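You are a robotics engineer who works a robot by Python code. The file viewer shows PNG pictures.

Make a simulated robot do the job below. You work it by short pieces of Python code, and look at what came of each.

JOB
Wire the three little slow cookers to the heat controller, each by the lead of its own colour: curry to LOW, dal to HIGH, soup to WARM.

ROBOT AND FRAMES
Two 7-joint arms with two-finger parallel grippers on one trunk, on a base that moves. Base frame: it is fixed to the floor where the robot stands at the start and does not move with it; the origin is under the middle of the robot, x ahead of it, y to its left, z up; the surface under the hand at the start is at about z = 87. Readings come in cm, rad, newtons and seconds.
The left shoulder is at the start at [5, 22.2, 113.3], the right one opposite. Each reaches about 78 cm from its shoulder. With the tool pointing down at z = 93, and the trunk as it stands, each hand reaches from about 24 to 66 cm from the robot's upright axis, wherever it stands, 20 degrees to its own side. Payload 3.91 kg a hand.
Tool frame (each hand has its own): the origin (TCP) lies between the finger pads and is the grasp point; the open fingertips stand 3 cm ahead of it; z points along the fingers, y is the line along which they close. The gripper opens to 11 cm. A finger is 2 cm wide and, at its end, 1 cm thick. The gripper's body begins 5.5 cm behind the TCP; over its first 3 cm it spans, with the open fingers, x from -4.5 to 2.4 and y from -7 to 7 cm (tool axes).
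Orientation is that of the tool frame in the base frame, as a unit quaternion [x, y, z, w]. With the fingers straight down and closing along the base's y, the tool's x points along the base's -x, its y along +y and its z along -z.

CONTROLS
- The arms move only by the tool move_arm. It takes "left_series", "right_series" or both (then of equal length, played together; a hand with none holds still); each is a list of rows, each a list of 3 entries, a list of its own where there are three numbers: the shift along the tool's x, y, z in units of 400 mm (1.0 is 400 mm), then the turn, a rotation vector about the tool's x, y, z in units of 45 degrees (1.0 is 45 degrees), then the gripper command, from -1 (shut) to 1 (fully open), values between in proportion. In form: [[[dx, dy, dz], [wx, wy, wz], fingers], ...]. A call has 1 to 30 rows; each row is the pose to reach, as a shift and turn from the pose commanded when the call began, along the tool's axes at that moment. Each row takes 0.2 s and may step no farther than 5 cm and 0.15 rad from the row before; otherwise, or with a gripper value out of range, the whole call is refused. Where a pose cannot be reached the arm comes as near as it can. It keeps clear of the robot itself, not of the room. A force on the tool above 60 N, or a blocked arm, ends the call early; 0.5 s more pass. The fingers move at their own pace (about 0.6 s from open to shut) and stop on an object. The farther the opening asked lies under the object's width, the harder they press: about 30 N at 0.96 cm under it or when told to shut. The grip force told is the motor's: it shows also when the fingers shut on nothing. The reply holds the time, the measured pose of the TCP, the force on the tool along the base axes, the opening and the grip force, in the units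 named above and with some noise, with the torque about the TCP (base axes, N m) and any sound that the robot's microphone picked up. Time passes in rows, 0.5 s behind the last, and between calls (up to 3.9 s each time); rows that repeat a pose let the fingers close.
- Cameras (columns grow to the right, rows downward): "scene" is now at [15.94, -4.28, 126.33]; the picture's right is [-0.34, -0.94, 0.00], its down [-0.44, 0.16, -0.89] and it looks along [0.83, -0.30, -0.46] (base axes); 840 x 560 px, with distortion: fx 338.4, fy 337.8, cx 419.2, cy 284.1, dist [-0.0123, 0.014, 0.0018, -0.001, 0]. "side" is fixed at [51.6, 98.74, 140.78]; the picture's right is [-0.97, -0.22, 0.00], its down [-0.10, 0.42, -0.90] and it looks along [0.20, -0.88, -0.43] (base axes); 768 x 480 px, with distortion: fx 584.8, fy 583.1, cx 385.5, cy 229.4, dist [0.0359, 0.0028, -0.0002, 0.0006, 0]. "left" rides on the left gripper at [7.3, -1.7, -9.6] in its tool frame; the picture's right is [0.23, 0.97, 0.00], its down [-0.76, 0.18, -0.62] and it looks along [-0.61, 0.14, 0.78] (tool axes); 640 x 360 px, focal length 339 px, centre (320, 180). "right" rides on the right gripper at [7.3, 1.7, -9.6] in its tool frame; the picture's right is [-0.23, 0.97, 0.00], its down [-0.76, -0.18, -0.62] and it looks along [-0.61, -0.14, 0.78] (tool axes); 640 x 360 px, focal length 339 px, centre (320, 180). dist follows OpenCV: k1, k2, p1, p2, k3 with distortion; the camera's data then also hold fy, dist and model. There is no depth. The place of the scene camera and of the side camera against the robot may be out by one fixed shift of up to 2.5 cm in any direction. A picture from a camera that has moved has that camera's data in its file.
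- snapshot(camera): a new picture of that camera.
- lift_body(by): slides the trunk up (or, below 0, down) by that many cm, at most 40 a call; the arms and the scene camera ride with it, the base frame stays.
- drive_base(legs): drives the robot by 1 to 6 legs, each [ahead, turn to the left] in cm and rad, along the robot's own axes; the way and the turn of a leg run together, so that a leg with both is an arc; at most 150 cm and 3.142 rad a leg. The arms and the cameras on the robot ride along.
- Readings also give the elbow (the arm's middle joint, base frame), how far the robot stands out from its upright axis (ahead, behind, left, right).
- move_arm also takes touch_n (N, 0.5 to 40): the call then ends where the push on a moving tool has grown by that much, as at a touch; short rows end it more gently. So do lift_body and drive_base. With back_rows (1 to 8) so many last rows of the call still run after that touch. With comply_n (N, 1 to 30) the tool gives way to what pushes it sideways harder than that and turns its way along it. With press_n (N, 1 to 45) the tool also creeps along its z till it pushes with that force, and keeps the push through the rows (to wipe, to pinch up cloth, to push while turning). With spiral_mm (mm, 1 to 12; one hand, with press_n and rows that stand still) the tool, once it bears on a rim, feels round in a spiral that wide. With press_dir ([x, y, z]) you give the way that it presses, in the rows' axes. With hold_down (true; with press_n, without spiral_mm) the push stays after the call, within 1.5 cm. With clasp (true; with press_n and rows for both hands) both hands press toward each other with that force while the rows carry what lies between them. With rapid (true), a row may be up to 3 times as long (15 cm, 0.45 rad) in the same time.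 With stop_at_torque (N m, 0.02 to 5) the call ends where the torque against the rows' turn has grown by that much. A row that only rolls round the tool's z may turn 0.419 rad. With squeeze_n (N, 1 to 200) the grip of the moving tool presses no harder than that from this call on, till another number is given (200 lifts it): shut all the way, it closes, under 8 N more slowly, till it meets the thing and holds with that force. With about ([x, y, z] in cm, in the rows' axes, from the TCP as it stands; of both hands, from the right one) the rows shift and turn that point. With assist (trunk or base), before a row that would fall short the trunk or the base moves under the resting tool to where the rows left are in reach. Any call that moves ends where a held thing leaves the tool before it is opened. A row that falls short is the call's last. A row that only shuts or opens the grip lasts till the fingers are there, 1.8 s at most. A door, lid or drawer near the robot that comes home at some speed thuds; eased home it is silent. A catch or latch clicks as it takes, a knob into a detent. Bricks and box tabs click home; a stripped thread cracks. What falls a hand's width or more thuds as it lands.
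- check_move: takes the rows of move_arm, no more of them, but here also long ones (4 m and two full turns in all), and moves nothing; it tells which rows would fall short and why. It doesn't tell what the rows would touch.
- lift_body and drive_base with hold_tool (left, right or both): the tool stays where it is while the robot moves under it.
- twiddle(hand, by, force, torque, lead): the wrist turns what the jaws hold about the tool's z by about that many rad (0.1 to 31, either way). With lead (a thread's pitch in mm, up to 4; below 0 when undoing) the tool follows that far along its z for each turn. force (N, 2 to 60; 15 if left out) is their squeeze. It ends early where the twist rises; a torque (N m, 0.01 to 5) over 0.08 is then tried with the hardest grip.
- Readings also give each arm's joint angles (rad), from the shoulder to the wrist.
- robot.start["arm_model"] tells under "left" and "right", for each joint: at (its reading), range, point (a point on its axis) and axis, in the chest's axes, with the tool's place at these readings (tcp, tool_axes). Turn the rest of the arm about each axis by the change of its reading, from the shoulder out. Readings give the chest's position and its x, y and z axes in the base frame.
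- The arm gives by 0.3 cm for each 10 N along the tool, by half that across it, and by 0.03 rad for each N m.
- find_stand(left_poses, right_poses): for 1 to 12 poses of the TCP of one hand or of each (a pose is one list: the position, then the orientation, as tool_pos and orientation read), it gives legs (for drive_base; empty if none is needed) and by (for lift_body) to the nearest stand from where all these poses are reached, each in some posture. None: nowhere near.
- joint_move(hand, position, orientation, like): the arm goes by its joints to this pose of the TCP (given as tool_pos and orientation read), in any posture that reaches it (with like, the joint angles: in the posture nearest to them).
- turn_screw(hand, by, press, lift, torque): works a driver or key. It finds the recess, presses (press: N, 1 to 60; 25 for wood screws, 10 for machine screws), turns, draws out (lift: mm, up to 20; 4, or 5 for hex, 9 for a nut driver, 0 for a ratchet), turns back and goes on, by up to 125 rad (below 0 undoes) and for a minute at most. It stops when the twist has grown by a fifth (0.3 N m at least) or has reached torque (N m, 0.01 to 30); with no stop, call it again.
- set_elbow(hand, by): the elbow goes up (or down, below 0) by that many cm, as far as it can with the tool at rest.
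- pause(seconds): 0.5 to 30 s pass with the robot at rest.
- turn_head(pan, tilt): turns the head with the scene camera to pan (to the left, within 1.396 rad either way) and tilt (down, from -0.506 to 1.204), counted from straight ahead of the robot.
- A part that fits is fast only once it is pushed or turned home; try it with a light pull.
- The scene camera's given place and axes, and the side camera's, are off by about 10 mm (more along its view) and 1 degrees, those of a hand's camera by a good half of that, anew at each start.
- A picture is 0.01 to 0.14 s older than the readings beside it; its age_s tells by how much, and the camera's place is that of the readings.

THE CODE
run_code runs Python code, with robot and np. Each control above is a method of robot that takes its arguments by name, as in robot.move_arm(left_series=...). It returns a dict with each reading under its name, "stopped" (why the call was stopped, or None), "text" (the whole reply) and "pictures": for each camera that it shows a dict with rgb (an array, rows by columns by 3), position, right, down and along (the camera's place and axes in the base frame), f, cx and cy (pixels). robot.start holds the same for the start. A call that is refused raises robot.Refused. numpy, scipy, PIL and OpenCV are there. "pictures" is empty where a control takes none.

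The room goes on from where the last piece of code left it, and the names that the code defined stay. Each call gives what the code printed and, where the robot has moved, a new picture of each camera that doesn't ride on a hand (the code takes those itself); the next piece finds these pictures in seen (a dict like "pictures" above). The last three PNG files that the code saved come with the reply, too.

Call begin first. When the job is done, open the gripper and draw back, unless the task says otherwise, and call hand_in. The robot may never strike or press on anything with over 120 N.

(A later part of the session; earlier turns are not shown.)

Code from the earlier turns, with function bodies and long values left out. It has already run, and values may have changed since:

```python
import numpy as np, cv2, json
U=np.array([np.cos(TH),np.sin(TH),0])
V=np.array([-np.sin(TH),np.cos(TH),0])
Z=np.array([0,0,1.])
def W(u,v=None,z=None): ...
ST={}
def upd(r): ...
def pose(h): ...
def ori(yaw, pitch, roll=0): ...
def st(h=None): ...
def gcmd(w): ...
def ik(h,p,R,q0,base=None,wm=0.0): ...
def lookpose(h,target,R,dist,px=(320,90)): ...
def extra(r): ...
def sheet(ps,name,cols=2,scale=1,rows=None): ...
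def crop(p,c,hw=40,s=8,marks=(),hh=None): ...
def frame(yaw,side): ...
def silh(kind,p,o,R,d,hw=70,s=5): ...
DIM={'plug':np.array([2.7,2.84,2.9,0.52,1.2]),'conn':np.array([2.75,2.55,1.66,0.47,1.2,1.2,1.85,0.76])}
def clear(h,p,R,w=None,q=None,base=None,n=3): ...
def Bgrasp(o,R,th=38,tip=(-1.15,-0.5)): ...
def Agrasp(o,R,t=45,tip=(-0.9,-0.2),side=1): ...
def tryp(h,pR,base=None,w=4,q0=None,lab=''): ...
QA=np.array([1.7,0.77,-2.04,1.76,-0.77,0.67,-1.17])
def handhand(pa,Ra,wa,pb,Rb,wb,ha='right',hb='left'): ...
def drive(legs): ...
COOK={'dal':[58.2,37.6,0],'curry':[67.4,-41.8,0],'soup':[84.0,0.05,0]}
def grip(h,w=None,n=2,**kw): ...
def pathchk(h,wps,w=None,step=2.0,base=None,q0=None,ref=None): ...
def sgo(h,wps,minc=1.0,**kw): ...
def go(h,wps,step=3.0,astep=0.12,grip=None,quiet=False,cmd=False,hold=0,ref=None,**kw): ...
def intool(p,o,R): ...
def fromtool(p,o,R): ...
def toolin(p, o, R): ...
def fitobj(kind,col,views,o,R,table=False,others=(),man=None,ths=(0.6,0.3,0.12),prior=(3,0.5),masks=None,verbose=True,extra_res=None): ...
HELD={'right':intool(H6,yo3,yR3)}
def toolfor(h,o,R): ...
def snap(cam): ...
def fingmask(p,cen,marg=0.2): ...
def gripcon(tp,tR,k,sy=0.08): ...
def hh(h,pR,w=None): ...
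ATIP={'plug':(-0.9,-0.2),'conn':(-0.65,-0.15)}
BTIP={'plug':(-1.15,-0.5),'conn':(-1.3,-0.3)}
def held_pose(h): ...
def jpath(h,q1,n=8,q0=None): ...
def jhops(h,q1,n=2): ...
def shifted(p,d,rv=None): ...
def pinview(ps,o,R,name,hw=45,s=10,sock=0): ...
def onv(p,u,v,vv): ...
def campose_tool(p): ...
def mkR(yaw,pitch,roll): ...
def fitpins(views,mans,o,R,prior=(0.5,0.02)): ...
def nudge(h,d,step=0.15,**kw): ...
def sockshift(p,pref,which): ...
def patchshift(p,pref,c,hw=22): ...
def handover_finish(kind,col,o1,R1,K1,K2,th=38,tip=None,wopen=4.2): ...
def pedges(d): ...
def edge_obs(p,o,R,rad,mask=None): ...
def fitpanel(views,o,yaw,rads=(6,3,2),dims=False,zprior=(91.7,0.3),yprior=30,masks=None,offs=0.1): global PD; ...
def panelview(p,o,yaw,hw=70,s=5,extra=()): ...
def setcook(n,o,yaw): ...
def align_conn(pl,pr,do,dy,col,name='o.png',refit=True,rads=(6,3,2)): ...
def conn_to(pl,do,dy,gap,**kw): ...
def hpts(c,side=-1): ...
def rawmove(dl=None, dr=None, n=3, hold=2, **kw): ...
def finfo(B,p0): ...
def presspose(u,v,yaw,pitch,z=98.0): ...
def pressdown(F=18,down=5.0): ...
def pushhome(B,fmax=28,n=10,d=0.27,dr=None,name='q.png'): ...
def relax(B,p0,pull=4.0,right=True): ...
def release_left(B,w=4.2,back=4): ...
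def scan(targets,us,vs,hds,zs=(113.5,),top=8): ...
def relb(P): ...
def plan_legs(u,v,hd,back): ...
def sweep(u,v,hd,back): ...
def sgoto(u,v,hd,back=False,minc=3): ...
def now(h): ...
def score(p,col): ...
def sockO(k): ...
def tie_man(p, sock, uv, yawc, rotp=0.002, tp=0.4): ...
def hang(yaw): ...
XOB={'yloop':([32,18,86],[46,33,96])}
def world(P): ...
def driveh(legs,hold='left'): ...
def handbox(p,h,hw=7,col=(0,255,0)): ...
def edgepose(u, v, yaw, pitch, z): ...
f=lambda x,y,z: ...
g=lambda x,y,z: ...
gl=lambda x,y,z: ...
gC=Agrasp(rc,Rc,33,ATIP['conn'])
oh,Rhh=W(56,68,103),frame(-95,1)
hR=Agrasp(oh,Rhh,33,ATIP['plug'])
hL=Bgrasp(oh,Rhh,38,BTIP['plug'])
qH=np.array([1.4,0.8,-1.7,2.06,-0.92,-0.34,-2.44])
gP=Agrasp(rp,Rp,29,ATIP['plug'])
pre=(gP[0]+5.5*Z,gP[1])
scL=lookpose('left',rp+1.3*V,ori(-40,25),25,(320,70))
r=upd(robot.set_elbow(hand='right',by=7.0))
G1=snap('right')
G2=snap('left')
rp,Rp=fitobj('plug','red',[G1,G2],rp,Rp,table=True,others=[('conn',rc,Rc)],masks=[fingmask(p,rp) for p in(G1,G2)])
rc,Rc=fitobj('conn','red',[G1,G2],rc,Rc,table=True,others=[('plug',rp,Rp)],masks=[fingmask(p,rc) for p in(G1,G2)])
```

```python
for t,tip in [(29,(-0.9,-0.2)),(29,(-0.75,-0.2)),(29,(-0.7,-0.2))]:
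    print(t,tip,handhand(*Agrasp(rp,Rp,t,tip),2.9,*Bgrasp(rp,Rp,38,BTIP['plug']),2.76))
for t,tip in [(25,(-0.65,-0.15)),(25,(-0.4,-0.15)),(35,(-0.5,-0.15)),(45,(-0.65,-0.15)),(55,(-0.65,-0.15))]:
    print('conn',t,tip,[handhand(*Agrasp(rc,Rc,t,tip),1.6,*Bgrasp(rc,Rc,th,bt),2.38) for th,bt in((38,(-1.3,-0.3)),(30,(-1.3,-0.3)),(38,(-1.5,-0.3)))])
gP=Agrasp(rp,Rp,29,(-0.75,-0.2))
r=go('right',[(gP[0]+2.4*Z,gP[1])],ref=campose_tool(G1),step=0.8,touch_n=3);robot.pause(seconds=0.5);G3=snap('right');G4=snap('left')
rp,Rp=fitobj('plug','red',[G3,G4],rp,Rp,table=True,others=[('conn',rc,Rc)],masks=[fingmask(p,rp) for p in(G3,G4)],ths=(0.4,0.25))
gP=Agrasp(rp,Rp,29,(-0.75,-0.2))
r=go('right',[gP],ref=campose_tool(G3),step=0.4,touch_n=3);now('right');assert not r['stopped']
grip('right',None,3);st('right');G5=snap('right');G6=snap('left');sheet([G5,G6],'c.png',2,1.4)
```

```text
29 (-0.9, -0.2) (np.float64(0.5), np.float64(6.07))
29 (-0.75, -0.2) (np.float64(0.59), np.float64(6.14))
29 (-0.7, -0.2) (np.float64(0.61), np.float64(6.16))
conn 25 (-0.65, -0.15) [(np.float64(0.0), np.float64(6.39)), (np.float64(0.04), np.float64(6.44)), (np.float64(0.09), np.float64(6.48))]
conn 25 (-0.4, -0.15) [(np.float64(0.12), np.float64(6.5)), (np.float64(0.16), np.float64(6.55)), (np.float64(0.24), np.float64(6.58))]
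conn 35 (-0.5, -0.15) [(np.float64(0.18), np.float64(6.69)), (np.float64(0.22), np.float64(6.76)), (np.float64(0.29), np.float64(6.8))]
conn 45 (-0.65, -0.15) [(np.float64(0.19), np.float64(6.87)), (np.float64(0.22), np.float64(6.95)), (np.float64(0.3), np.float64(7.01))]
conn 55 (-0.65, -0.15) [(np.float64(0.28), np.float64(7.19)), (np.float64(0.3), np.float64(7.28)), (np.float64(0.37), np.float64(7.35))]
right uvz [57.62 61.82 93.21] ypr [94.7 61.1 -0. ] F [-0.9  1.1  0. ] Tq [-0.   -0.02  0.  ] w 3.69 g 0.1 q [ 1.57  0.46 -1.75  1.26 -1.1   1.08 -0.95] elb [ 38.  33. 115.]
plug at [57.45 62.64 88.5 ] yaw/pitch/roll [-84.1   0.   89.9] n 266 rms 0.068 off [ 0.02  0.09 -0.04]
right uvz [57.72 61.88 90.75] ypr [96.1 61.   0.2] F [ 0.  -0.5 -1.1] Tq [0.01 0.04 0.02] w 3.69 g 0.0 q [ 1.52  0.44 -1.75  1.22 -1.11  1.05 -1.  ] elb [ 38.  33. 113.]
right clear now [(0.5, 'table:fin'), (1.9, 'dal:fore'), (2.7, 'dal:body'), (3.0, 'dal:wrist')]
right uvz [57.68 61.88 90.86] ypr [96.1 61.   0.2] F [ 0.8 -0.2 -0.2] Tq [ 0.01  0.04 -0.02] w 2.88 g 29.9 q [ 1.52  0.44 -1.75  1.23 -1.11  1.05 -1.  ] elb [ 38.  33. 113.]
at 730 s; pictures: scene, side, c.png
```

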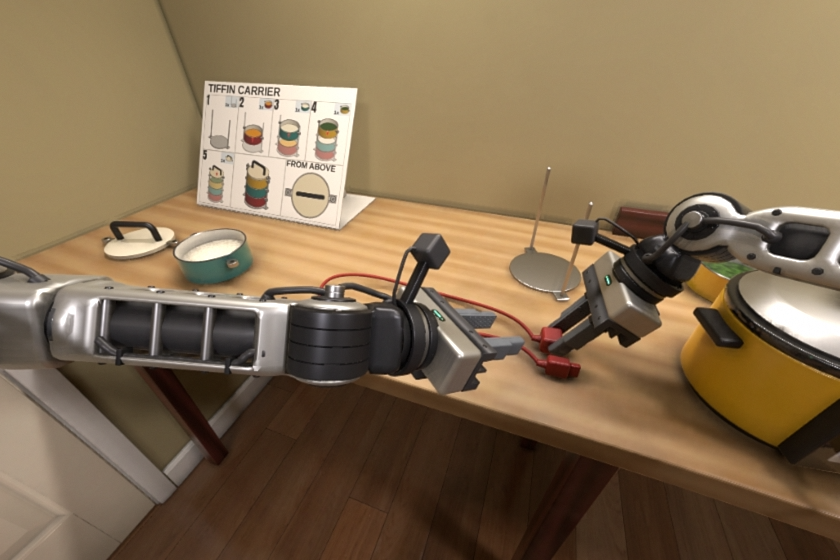

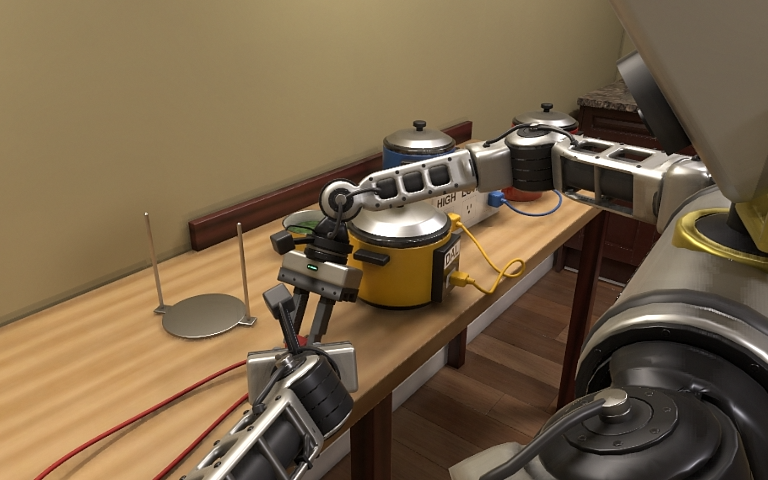

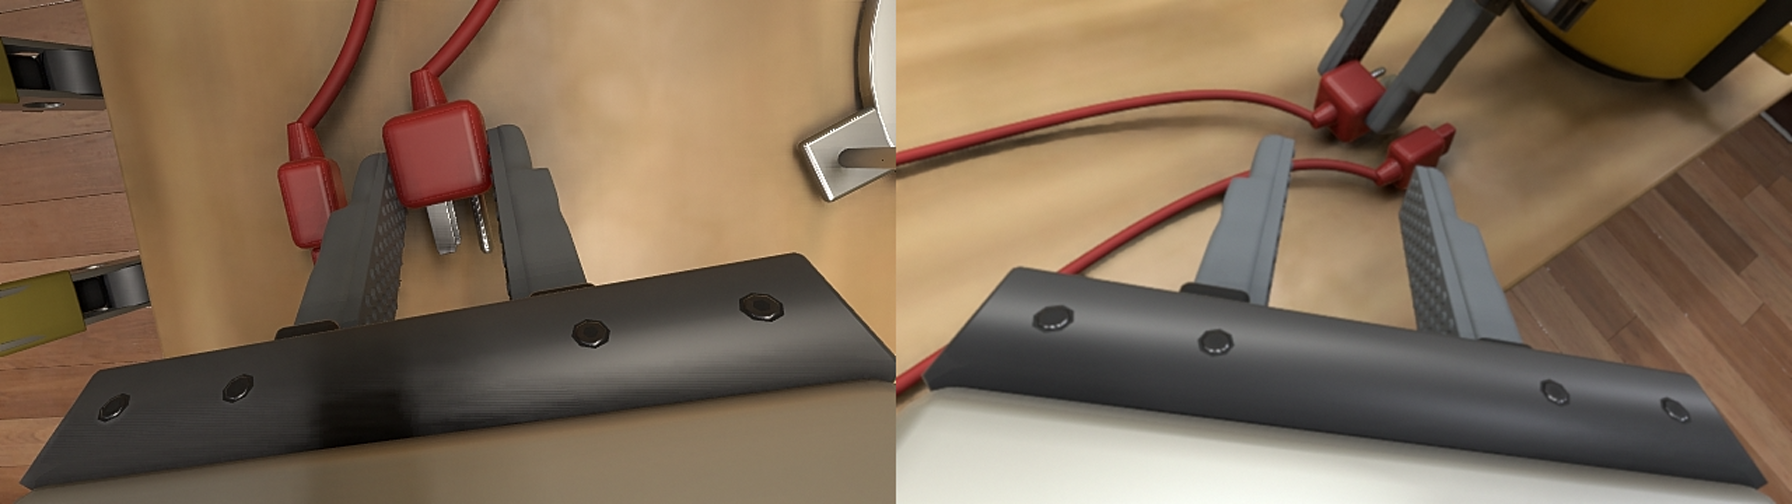

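```python
ms=[fingmask(p,rp-1.3*Rp[:,0]) for p in(G5,G6)]
o1,R1=fitobj('plug','red',[G5,G6],rp,Rp,prior=(0.5,0.05),masks=ms,others=[('conn',rc,Rc)],ths=(0.3,0.15),extra_res=gripcon(*campose_tool(G5),2,0.15));HELD['right']=intool(G5,o1,R1);print(toolin(G5,o1,R1)[0])
p,R=pose('left');sgo('left',[(p+12*Z+10*V-1*U,R)],step=3)
p,R=pose('right');tp=toolfor('right',W(56,67,102.5),frame(-95,1))
sgo('right',[(p+5*Z+1*V,R),tp],step=1.5)
o1,R1=held_pose('right');pb,Rb=Bgrasp(o1,R1,38,BTIP['plug'])
q1,e,m=ik('left',pb-12*Rb[:,2]+4*Z,Rb,np.array([1.38,1.02,-1.78,2.19,-1.1,-0.31,-2.32]));print(q1.round(2),e,m)
jpath('left',q1,5);tryp('left',(pb,Rb),q0=q1)
```

```text
plug at [57.51 62.77 88.38] yaw/pitch/roll [-84.    1.9  90.2] n 205 rms 0.030 off [0.   0.06 0.01]
[-0.806 -0.198  0.046]
path left err 0.00 margin 0.20 [(7.8, 'table:fin'), (8.3, 'table:body'), (14.0, 'table:wrist'), (15.6, 'table:fore')] qend [ 1.63  1.28 -1.6   2.31  1.06 -0.53 -2.54]
left uvz [ 47.75  82.02 107.26] ypr [-39.9  24.7  -0.1] F [-0.9 -0.6  0.7] Tq [-0.01 -0.03 -0.01] w 3.78 g 0.1 q [ 1.58  1.29 -1.57  2.32  1.04 -0.52 -2.54] elb [ 17. 116. 115.]
path right err 0.00 margin 0.75 [(2.3, 'dal:fore'), (2.3, 'table:fin'), (3.9, 'dal:body'), (3.9, 'rod:body')] qend [ 1.7   0.4  -1.53  1.36 -1.26  1.26 -0.49]
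right uvz [ 55.89  66.65 104.94] ypr [84.7 63.   0.1] F [0.  0.1 0.4] Tq [-0.03  0.02  0.  ] w 2.88 g 30.0 q [ 1.83  0.38 -1.75  1.35 -1.08  1.13 -0.55] elb [ 38.  35. 122.]
[ 1.6   1.24 -1.93  2.08 -2.31 -0.35 -1.01] 0.0013633542351677692 0.4311301431030543
[ 48.  82. 107.] [-39.7  24.6  -0.1] [(18.1, 'table:fin')] (np.float64(11.09), np.float64(11.53)) 
[ 52.  85. 110.] [-30.9   9.5 -22.4] [(17.2, 'table:body')] (np.float64(12.85), np.float64(12.86)) 
[ 53.  85. 113.] [-25.2  -5.4 -43.3] [(16.9, 'table:body')] (np.float64(11.56), np.float64(11.53)) 
[ 51.  83. 112.] [-22.3 -10.3 -65.4] [(14.8, 'table:body')] (np.float64(10.85), np.float64(10.75)) 
[ 48.  81. 106.] [ -6.6  -0.2 -89.9] [(12.3, 'table:body')] (np.float64(9.81), np.float64(11.04)) 
 left [ 55.   70.8 102.5] [-6.9 -0.2  nan] q [ 1.3   0.83 -1.65  1.82 -1.9  -0.23 -1.49] err 0.00 m 0.69 elb [ 28. 109. 109.] [(8.3, 'table:body'), (10.3, 'table:fore'), (10.3, 'table:wrist')]
at 735 s; pictures: scene, side
```

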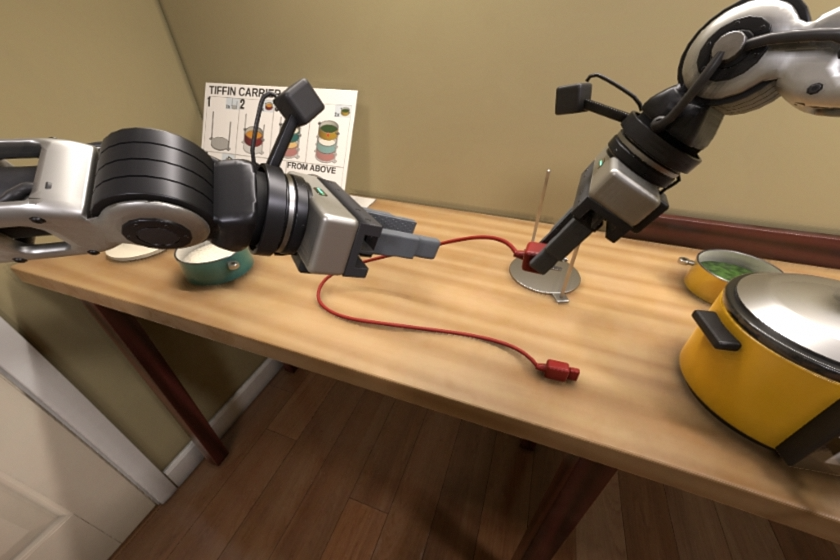

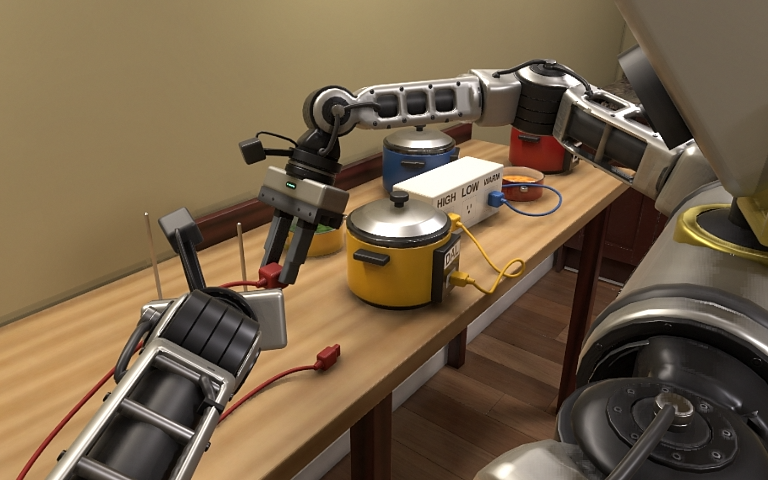

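```python
r=jhops('left',q1,3);assert not r['stopped']
sgo('left',[(pb-6*Rb[:,2],Rb)],step=1.5,grip=gcmd(4.4))
robot.pause(seconds=0.5);K1=snap('left');K2=snap('right')
o1,R1=fromtool(K2,*HELD['right'])
ms=[fingmask(p,o1-1.3*R1[:,0]) for p in(K1,K2)]
o1,R1=fitobj('plug','red',[K1,K2],o1,R1,prior=(0.7,0.05),masks=ms,extra_res=gripcon(*campose_tool(K2),2,0.2))
sheet([silh('plug',p,o1,R1,DIM['plug'],64,5) for p in(K1,K2)],'k.png');sheet([K1,K2],'c.png')
```

```text
>> None []
left uvz [ 53.14  85.55 111.31] ypr [-28.6   3.9 -29.4] F [0.8 0.2 0.5] Tq [ 0.04  0.05 -0.01] w 3.78 g 0.3 q [ 1.48  1.28 -1.59  2.24 -0.08 -0.46 -2.06] elb [ 17. 116. 115.]
>> None []
left uvz [ 51.89  83.62 113.32] ypr [-23.1 -10.1 -57.7] F [ 0.2  0.2 -0.3] Tq [-0.    0.01  0.  ] w 3.78 g 0.1 q [ 1.51  1.27 -1.72  2.16 -1.19 -0.38 -1.54] elb [ 17. 116. 115.]
>> None []
left uvz [ 48.37  80.93 107.04] ypr [-75.1   0.1 -89.7] F [ 0.2 -0.6 -0.2] Tq [ 0.03 -0.04 -0.02] w 3.78 g 0.1 q [ 1.65  1.25 -1.97  2.09 -2.29 -0.34 -1.01] elb [ 18. 116. 115.]
path left err 0.00 margin 0.45 [(8.3, 'table:body'), (10.8, 'table:fore'), (10.8, 'table:wrist'), (11.4, 'table:fin')] qend [ 1.36  1.02 -1.76  1.94 -2.06 -0.31 -1.34]
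left uvz [ 51.87  75.79 102.49] ypr [  92.2 -179.8  -89.6] F [ 0.5  0.1 -0.3] Tq [-0.02  0.04 -0.04] w 4.38 g 0.0 q [ 1.37  1.02 -1.77  1.94 -2.06 -0.32 -1.34] elb [ 24. 113. 111.]
plug at [ 55.95  67.28 102.84] yaw/pitch/roll [-95.2  -1.5  89.7] n 221 rms 0.034 off [ 0.08 -0.01  0.13]
at 743 s; pictures: scene, side, k.png, c.png
```

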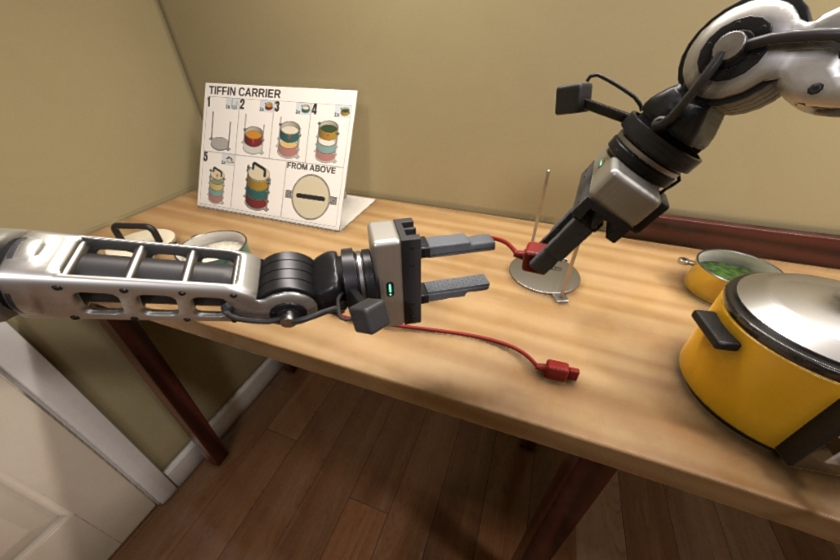

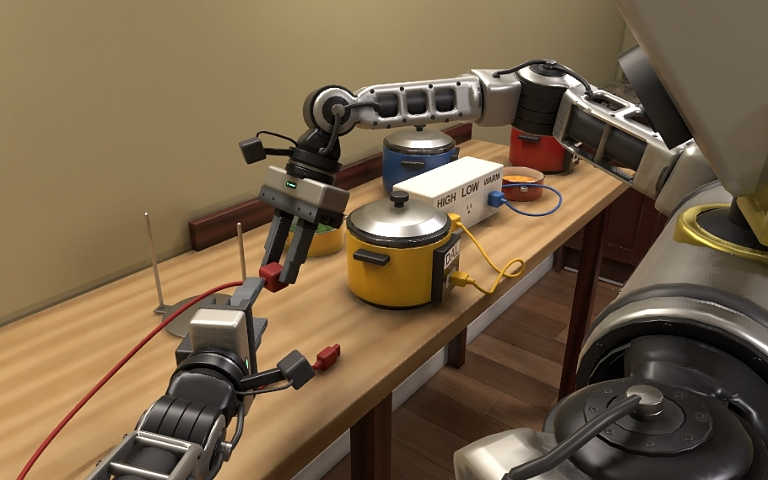

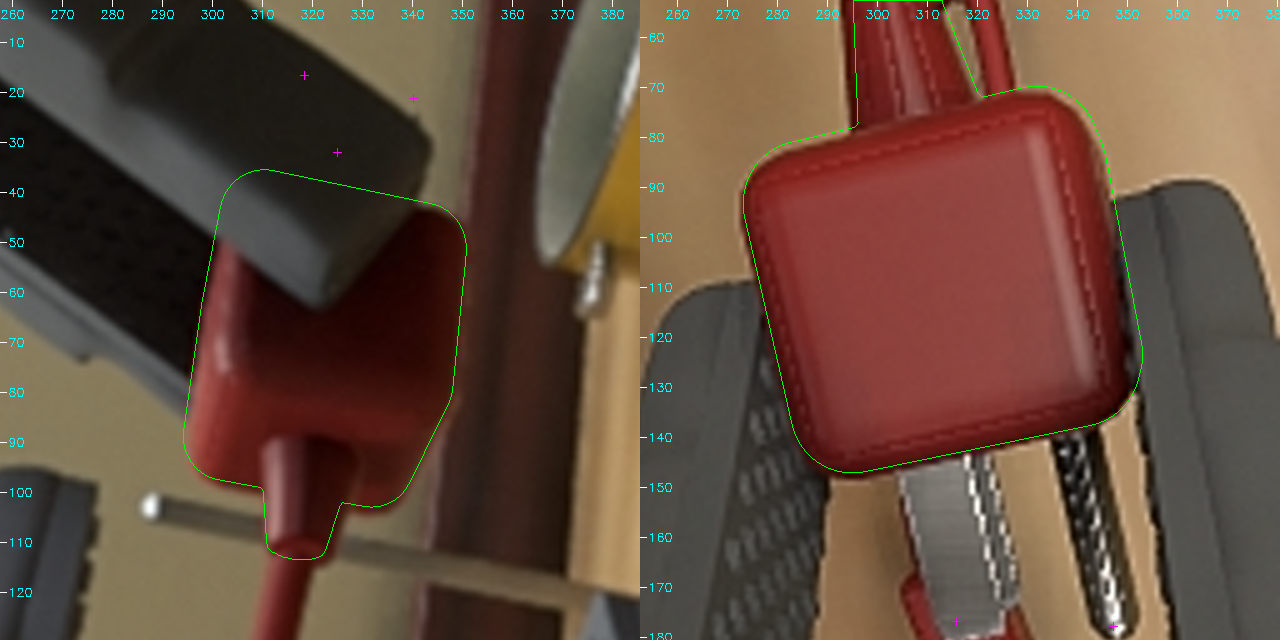

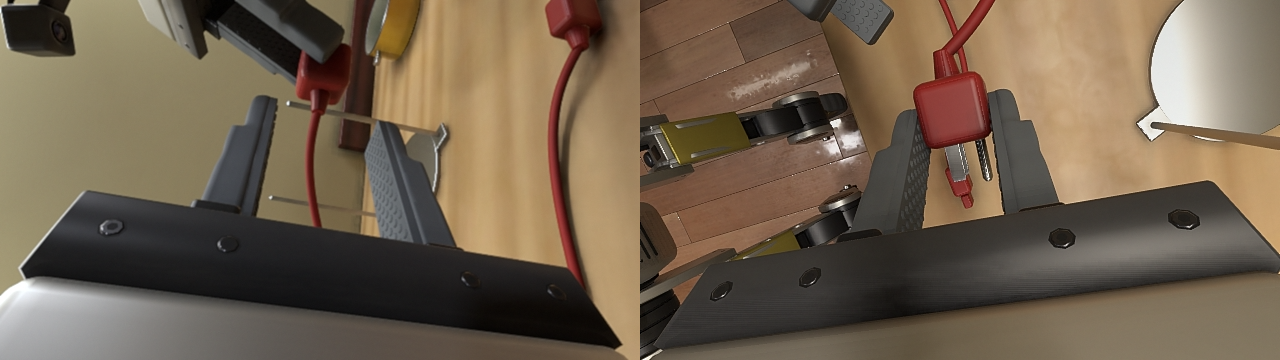

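```python
K9,K10,o3,R3=handover_finish('plug','red',o1,R1,K1,K2)
sheet([K9,K10],'c.png')
```

```text
gap (np.float64(0.62), np.float64(5.88))
left uvz [ 53.71  72.47 102.49] ypr [-16.1  -1.5 -88.3] F [ 0.  -0.5 -0.8] Tq [-0.03 -0.   -0.03] w 4.19 g 0.1 q [ 1.29  0.9  -1.67  1.87 -1.96 -0.27 -1.43] elb [ 26. 110. 110.]
plug at [ 55.95  67.19 102.8 ] yaw/pitch/roll [-95.3  -2.   89.6] n 202 rms 0.043 off [ 0.05 -0.09  0.08]
left uvz [ 54.94  70.74 102.56] ypr [-16.1  -1.5 -88.3] F [ 0.9 -0.6  1.5] Tq [0.01 0.03 0.  ] w 4.19 g 0.1 q [ 1.27  0.83 -1.62  1.82 -1.92 -0.23 -1.47] elb [ 28. 109. 109.]
left uvz [ 54.94  70.72 102.58] ypr [-12.3  -1.8 -88.2] F [ 0.3 -0.3 -0.9] Tq [ 0.07 -0.04 -0.04] w 2.67 g 30.0 q [ 1.24  0.83 -1.59  1.83 -1.9  -0.22 -1.5 ] elb [ 27. 109. 108.]
right uvz [ 55.92  66.57 105.04] ypr [84.7 62.5 -0.2] F [ 0.1 -0.2  3.9] Tq [0.11 0.1  0.  ] w 2.88 g 30.3 q [ 1.83  0.38 -1.75  1.35 -1.08  1.13 -0.55] elb [ 38.  35. 122.]
base uv [ 3.8 65.1] hd 2.8 chest z 115.35 out [57.6, 29.3, 49.1, 38.3] t 748.5
right uvz [ 55.66  64.49 108.94] ypr [84.7 62.5 -0.2] F [-0.2  0.5  0.5] Tq [-0.    0.03  0.  ] w 4.37 g 0.0 q [ 1.88  0.44 -1.71  1.36 -1.04  1.22 -0.56] elb [ 37.  33. 123.]
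plug at [ 55.88  67.17 102.77] yaw/pitch/roll [-96.4  -2.   89.7] n 189 rms 0.066 off [ 0.04 -0.05 -0.01]
(array([-1.105,  0.259, -0.457]), array([[ 0.636,  0.001,  0.772],
       [-0.001, -1.   ,  0.001],
       [ 0.772, -0.001, -0.636]]))
at 753 s; pictures: scene, side, k.png, c.png
```

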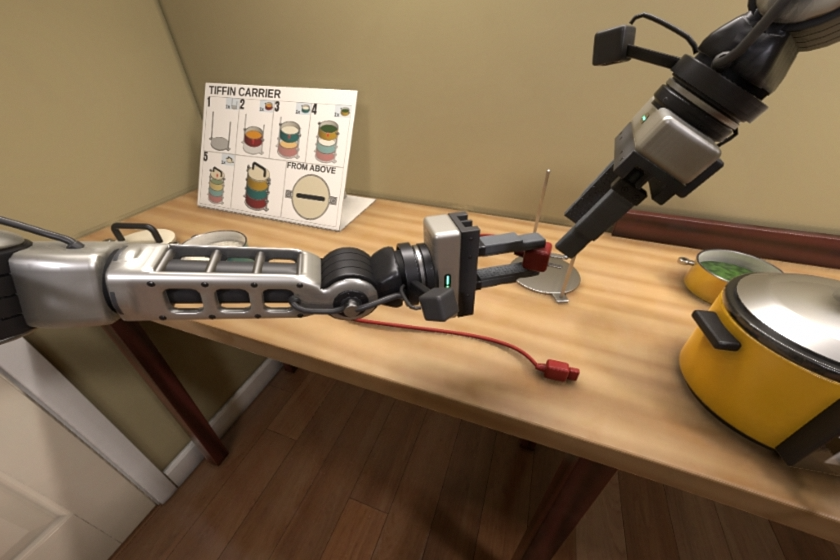

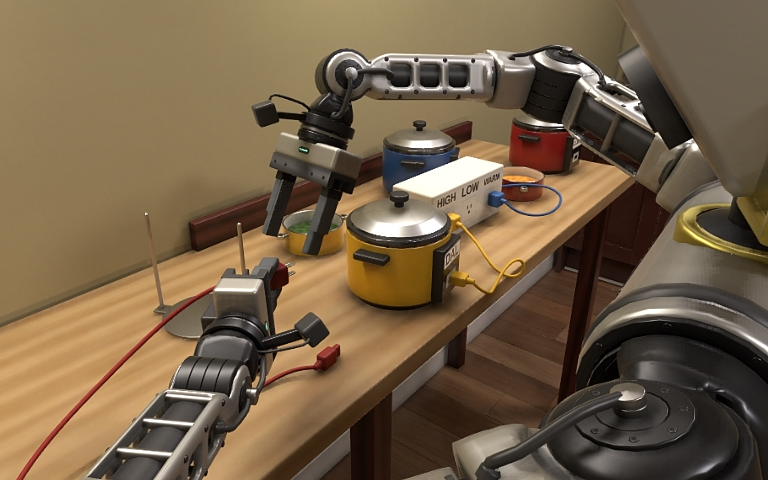

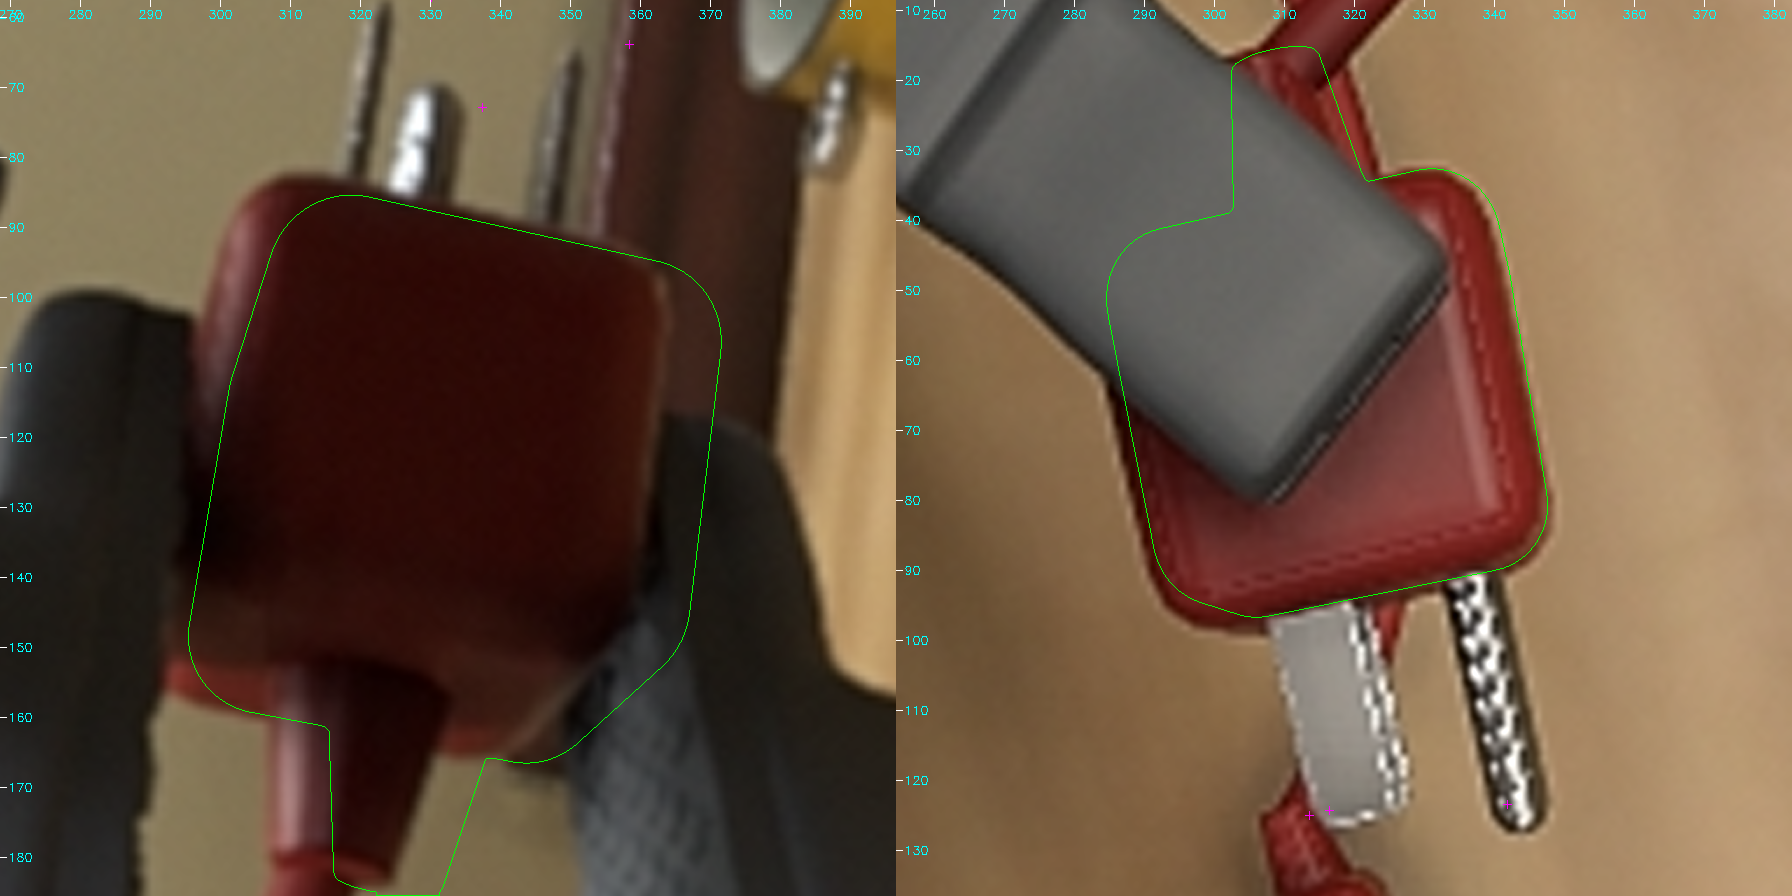

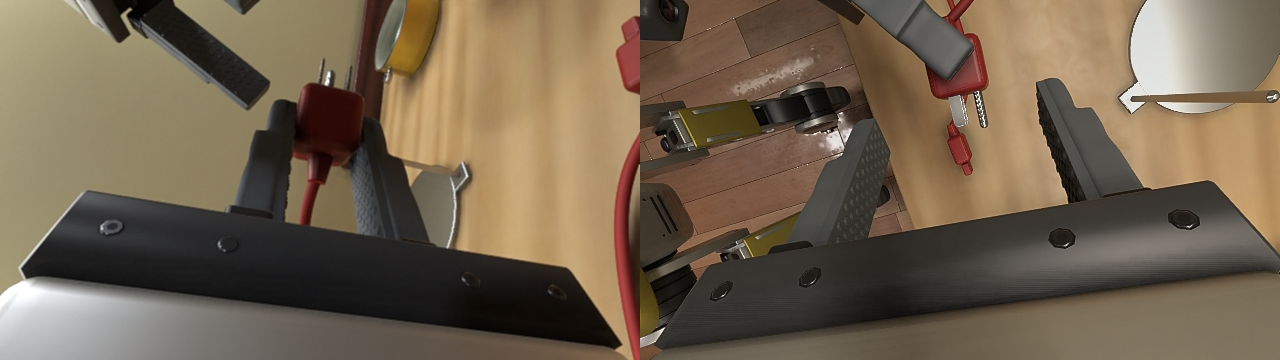

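```python
a,B=HELD['left'];a=a.copy();a[1]=-0.05;HELD['left']=(a,B)
qR=np.array(ST['right_joint angles'])
for v_,yw in [(66,-110),(68,-110),(66,-120),(68,-120),(64,-125),(70,-100)]:
    g_=Agrasp(W(54,v_,88.3),frame(yw,1),50,(-0.55,-0.15));q,e,m=ik('right',*g_,qR);print(v_,yw,q.round(2),round(m,2),clear('right',*g_,2,q,n=4))
print(handhand(*Agrasp(rc,Rc,50,(-0.55,-0.15)),1.6,*Bgrasp(rc,Rc,38,(-1.4,-0.3)),2.38))
```

```text
66 -110 [ 1.16  0.7  -1.46  1.71 -1.69  0.61 -0.27] 0.8 [(0.3, 'table:fin'), (0.5, 'dal:body'), (1.1, 'dal:fore'), (1.5, 'dal:wrist')]
68 -110 [ 1.11  0.63 -1.38  1.69 -1.78  0.66 -0.22] 0.82 [(0.3, 'table:fin'), (1.8, 'yloop:fore'), (1.9, 'yloop:upper'), (2.0, 'dal:fore')]
66 -120 [ 1.05  0.69 -1.35  1.82 -2.08  0.68  0.13] 0.7 [(0.3, 'table:fin'), (1.1, 'dal:body'), (1.2, 'yloop:fore'), (1.2, 'yloop:upper')]
68 -120 [ 1.06  0.63 -1.36  1.79 -2.13  0.7   0.18] 0.72 [(0.3, 'table:fin'), (0.8, 'yloop:fore'), (0.8, 'yloop:upper'), (2.7, 'dal:body')]
64 -125 [ 1.01  0.74 -1.32  1.88 -2.2   0.7   0.27] 0.64 [(0.3, 'table:fin'), (1.0, 'yloop:fore'), (1.1, 'yloop:upper'), (1.4, 'dal:body')]
70 -100 [ 1.19  0.56 -1.47  1.55 -1.45  0.67 -0.58] 0.96 [(0.3, 'table:fin'), (0.8, 'dal:fore'), (1.6, 'dal:wrist'), (3.1, 'table:body')]
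(np.float64(0.34), np.float64(7.18))
at 753 s; pictures: none, as the robot has not moved
```

```python
for t,tip in [(28,(-0.45,-0.35)),(28,(-0.35,-0.35)),(30,(-0.4,-0.35))]:
    print('conn',t,tip,[handhand(*Agrasp(rc,Rc,t,tip),1.6,*Bgrasp(rc,Rc,th,bt),2.38)[0] for th,bt in((34,(-1.4,-0.3)),(30,(-1.4,-0.3)),(34,(-1.5,-0.3)))],clear('right',*Agrasp(rc,frame(-95,1),t,tip),2.6,n=3))
p,R=pose('right');sgo('right',[(p+3*Z-3*V,R)],step=2,grip=gcmd(3.0))
p,R=pose('left');sgo('left',[(p+8*V+3*Z,R),(p+10*V+10*Z,R)],step=1.5)
gC=Agrasp(rc,Rc,28,(-0.4,-0.35));pre=(gC[0]+5*Z,gC[1]);print(hh('right',pre),hh('right',gC))
sgo('right',[(pre[0]+8*Z,pre[1]),pre],step=2)
r=upd(robot.set_elbow(hand='right',by=5.0));st('right');now('right')
robot.pause(seconds=0.5);G1=snap('right');G2=snap('left');S=snap('scene');sheet([G1,G2],'c.png',2,1.4)
```

```text
conn 28 (-0.45, -0.35) [np.float64(0.28), np.float64(0.26), np.float64(0.31)] [(0.4, 'table:fin'), (1.5, 'dal:body'), (3.0, 'dal:wrist')]
conn 28 (-0.35, -0.35) [np.float64(0.31), np.float64(0.31), np.float64(0.37)] [(0.4, 'table:fin'), (1.4, 'dal:body'), (3.0, 'dal:wrist')]
conn 30 (-0.4, -0.35) [np.float64(0.31), np.float64(0.31), np.float64(0.36)] [(0.3, 'table:fin'), (1.0, 'dal:body'), (2.4, 'dal:wrist')]
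path right err 0.00 margin 0.64 [(10.7, 'rod:fin'), (11.0, 'rod:body'), (11.9, 'stand:fin'), (12.3, 'stand:body')] qend [ 1.85  0.51 -1.56  1.37 -1.11  1.36 -0.55]
right uvz [ 55.68  61.42 112.09] ypr [84.7 63.1 -0. ] F [ 0.7 -0.   0.2] Tq [-0.03  0.01  0.02] w 3.0 g 0.1 q [ 1.93  0.5  -1.68  1.36 -1.01  1.3  -0.59] elb [ 36.  32. 125.]
path left err 0.00 margin 0.53 [(8.8, 'table:body'), (10.8, 'table:fore'), (10.8, 'table:wrist'), (13.0, 'rod:fin')] qend [ 1.85  1.07 -2.03  1.87 -2.33 -0.38 -0.75]
left uvz [ 54.97  80.73 112.56] ypr [-11.   -2.1 -88. ] F [-0.6 -0.1 -1.1] Tq [-0.03  0.02  0.  ] w 2.72 g 29.8 q [ 1.85  1.08 -2.03  1.87 -2.35 -0.38 -0.73] elb [ 22. 113. 119.]
(np.float64(12.54), np.float64(12.3)) (np.float64(13.94), np.float64(13.68))
path right err 0.00 margin 0.67 [(4.0, 'dal:body'), (5.4, 'dal:fore'), (5.4, 'table:fin'), (6.3, 'dal:wrist')] qend [ 1.46  0.6  -1.5   1.52 -1.34  1.2  -0.76]
right uvz [53.46 60.64 95.38] ypr [95.1 61.7  0. ] F [-0.7  0.7  0.4] Tq [-0.04  0.    0.02] w 3.0 g 0.1 q [ 1.63  0.58 -1.76  1.51 -1.16  1.05 -0.82] elb [ 36.  29. 117.]
right uvz [53.49 60.61 95.38] ypr [95.1 61.7  0. ] F [0.  0.7 0.2] Tq [-0.03  0.01  0.03] w 3.0 g 0.0 q [ 1.85  0.51 -2.1   1.52 -0.86  0.87 -0.95] elb [ 36.  31. 122.]
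right clear now [(3.9, 'dal:body'), (5.2, 'table:fin'), (6.1, 'dal:wrist'), (6.9, 'dal:fore')]
at 760 s; pictures: scene, side, c.png
```

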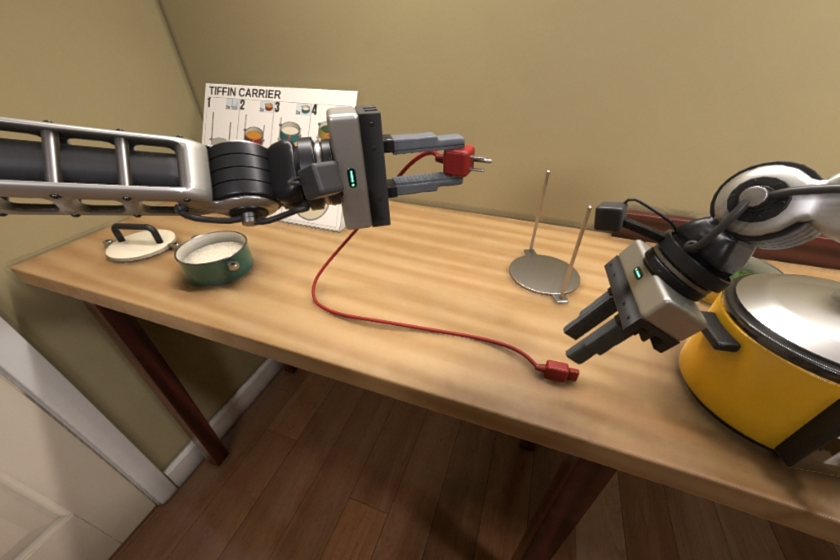

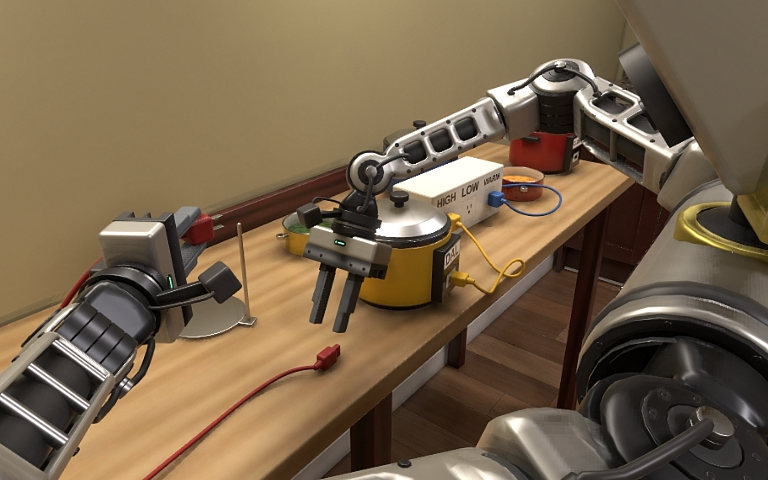

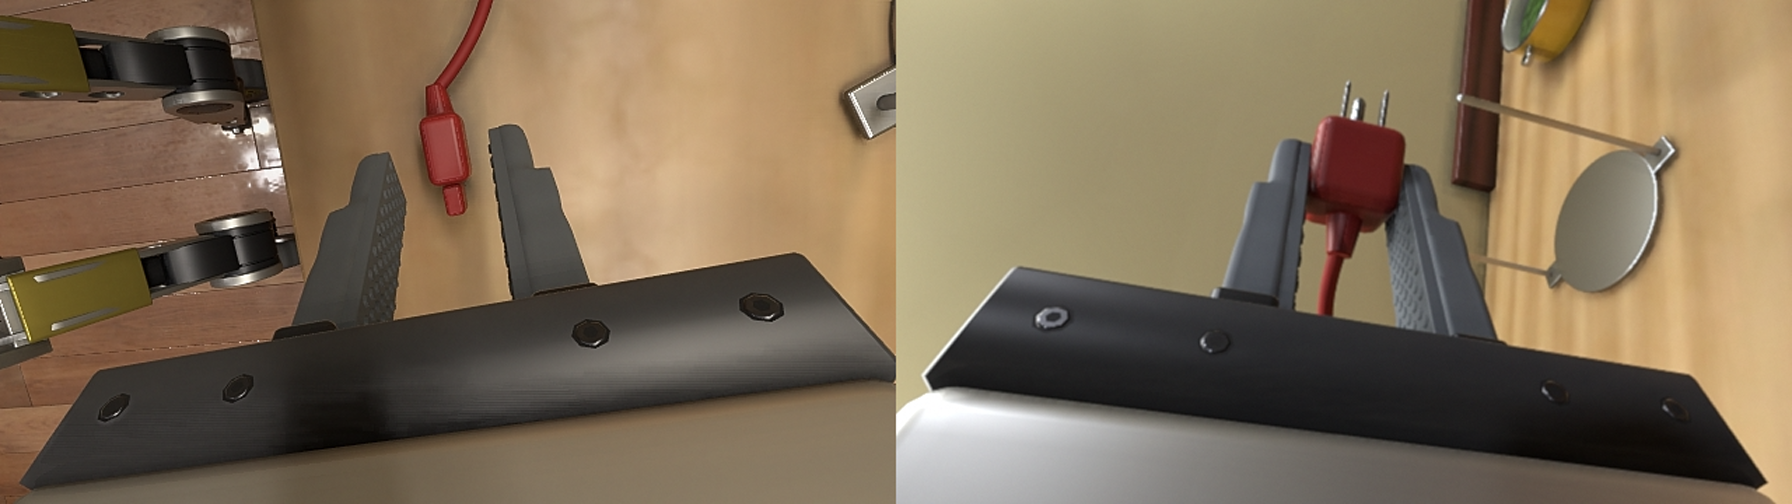

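```python
rc,Rc=fitobj('conn','red',[G1],rc,Rc,table=True,masks=[fingmask(G1,rc)])
gC=Agrasp(rc,Rc,28,(-0.42,-0.33))
r=go('right',[(gC[0]+2.0*Z,gC[1])],ref=campose_tool(G1),step=0.7,touch_n=3,grip=gcmd(2.6));assert not r['stopped'];robot.pause(seconds=0.5);G3=snap('right')
rc,Rc=fitobj('conn','red',[G3],rc,Rc,table=True,masks=[fingmask(G3,rc)],ths=(0.4,0.2))
gC=Agrasp(rc,Rc,28,(-0.42,-0.33))
r=go('right',[gC],ref=campose_tool(G3),step=0.35,touch_n=3);now('right');assert not r['stopped']
grip('right',None,3);st('right');G5=snap('right');S=snap('scene')
o1,R1=fitobj('conn','red',[G5],rc,Rc,table=True,masks=[fingmask(G5,rc)],ths=(0.3,0.15));HELD['right']=intool(G5,o1,R1);print(toolin(G5,o1,R1)[0])
sheet([silh('conn',G5,o1,R1,DIM['conn'],70,5),crop(S,(575,360),35,10)],'k.png')
```

```text
conn at [52.93 61.56 88.3 ] yaw/pitch/roll [-86.9   0.   90. ] n 137 rms 0.036 off []
right uvz [53.03 60.4  92.62] ypr [93.2 62.3  0.1] F [-0.2  0.1 -0.1] Tq [-0.   -0.02  0.05] w 2.6 g 0.0 q [ 1.82  0.51 -2.14  1.54 -0.91  0.8  -0.91] elb [ 37.  31. 121.]
conn at [52.9  61.61 88.3 ] yaw/pitch/roll [-87.    0.   89.9] n 165 rms 0.041 off []
right uvz [53.21 60.64 90.67] ypr [93.1 61.8 -0.1] F [-0.1 -0.3 -0.3] Tq [-0.01 -0.02  0.02] w 2.6 g 0.0 q [ 1.76  0.5  -2.14  1.51 -0.92  0.77 -0.93] elb [ 37.  31. 120.]
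right clear now [(0.5, 'table:fin'), (1.9, 'dal:body'), (2.9, 'dal:wrist'), (3.3, 'dal:fore')]
right uvz [53.21 60.64 90.66] ypr [93.1 61.8 -0.1] F [-0.1 -0.7 -0.6] Tq [-0.   -0.02 -0.02] w 1.59 g 30.2 q [ 1.76  0.5  -2.14  1.51 -0.92  0.77 -0.93] elb [ 37.  31. 120.]
conn at [53.06 61.53 88.3 ] yaw/pitch/roll [-86.6   0.   89.9] n 125 rms 0.034 off []
[-0.528 -0.423  0.091]
at 765 s; pictures: scene, side, k.png
```

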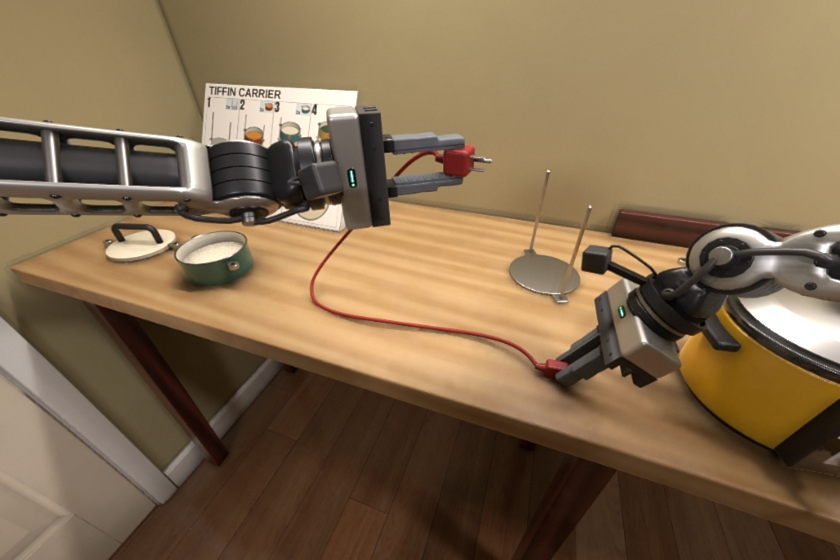

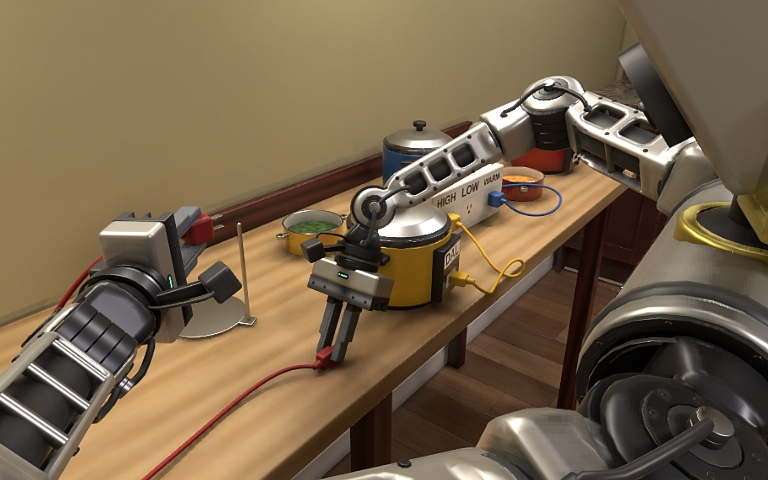

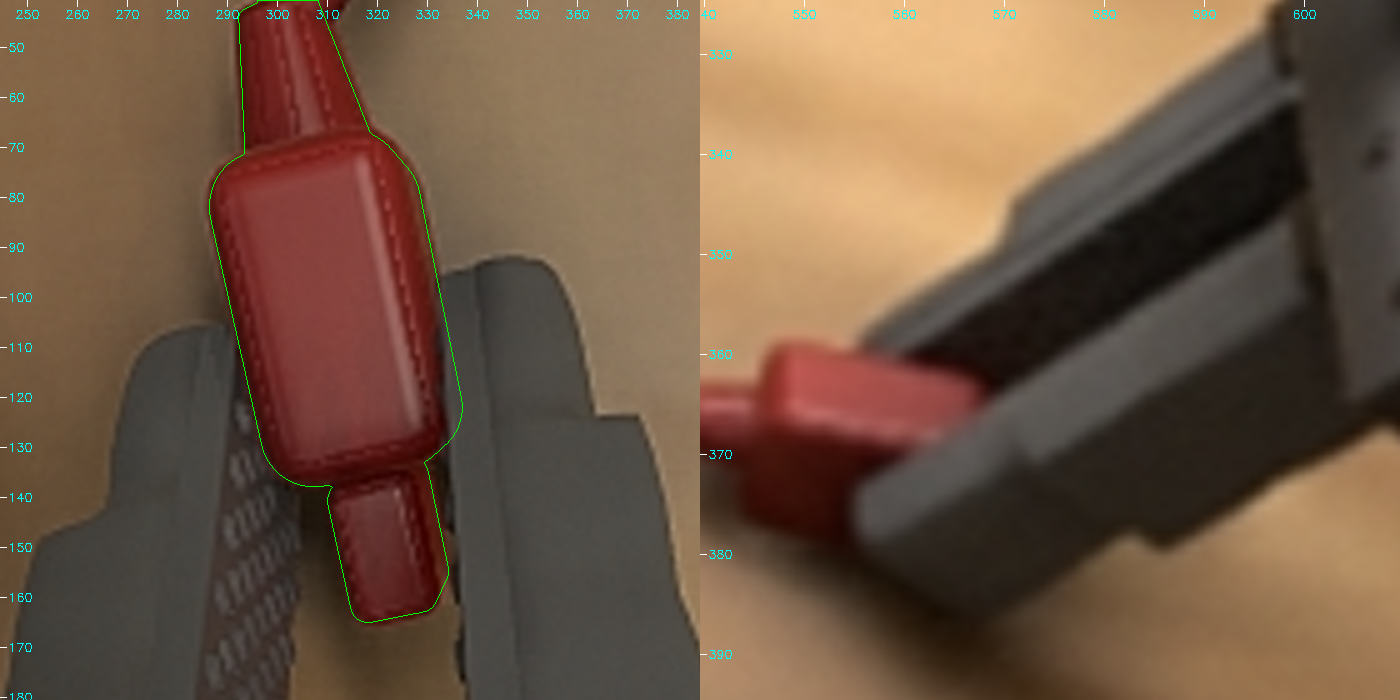

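```python
p,R=pose('right');sgo('right',[(p+4*Z+2*V,R),(p+22*Z+1*V-2*U,R),(W(50,54,122),ori(88,58))],step=2)
p,R=pose('left');sgo('left',[(p+8*Z-3*U,R)],step=2)
s1=snap('scene')
for k in range(3):
    r=drive([[-6.5,0]]);assert not r['stopped']
robot.pause(seconds=1.5);upd(robot.turn_head(pan=0.05,tilt=0.6));st();sheet([s1],'a.png',1)
```

```text
path right err 0.00 margin 0.50 [(1.8, 'table:fin'), (3.2, 'dal:body'), (3.6, 'dal:fore'), (4.2, 'dal:wrist')] qend [ 2.06  0.75 -1.53  1.49 -0.89  1.51 -0.61]
right uvz [ 50.04  53.93 121.87] ypr [88.  58.1 -0.3] F [-0.2  0.7 -1.6] Tq [-0.06  0.01  0.02] w 1.59 g 30.2 q [ 2.34  0.71 -1.95  1.49 -0.63  1.36 -0.77] elb [ 29.  26. 131.]
path left err 0.00 margin 0.40 [(17.9, 'stand:fin'), (19.7, 'table:body'), (20.0, 'rod:fin'), (21.7, 'table:fore')] qend [ 2.2   1.12 -2.17  1.98 -2.45 -0.31 -0.45]
left uvz [ 51.94  80.69 120.84] ypr [-12.7  -2.  -87.9] F [ 0.1 -0.2  0.1] Tq [-0.04  0.01 -0.01] w 2.71 g 29.7 q [ 2.21  1.13 -2.17  1.99 -2.46 -0.3  -0.43] elb [ 19. 114. 123.]
left uvz [ 32.07  79.78 120.88] ypr [-12.7  -2.  -87.9] F [-0.7 -0.3 -0.2] Tq [-0.09  0.02 -0.01] w 2.71 g 29.2 q [ 2.22  1.13 -2.17  1.99 -2.46 -0.3  -0.43] elb [ -1. 113. 123.]
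right uvz [ 30.52  53.17 121.73] ypr [88.2 57.9 -0.2] F [-0.4 -0.4  0. ] Tq [-0.02  0.    0.03] w 1.59 g 30.0 q [ 2.34  0.71 -1.95  1.49 -0.63  1.36 -0.77] elb [  9.  25. 131.]
base uv [-15.9  64.3] hd 2.6 chest z 115.38 out [51.1, 29.3, 55.5, 47.4] t 778.2
at 778 s; pictures: scene, side, a.png
```

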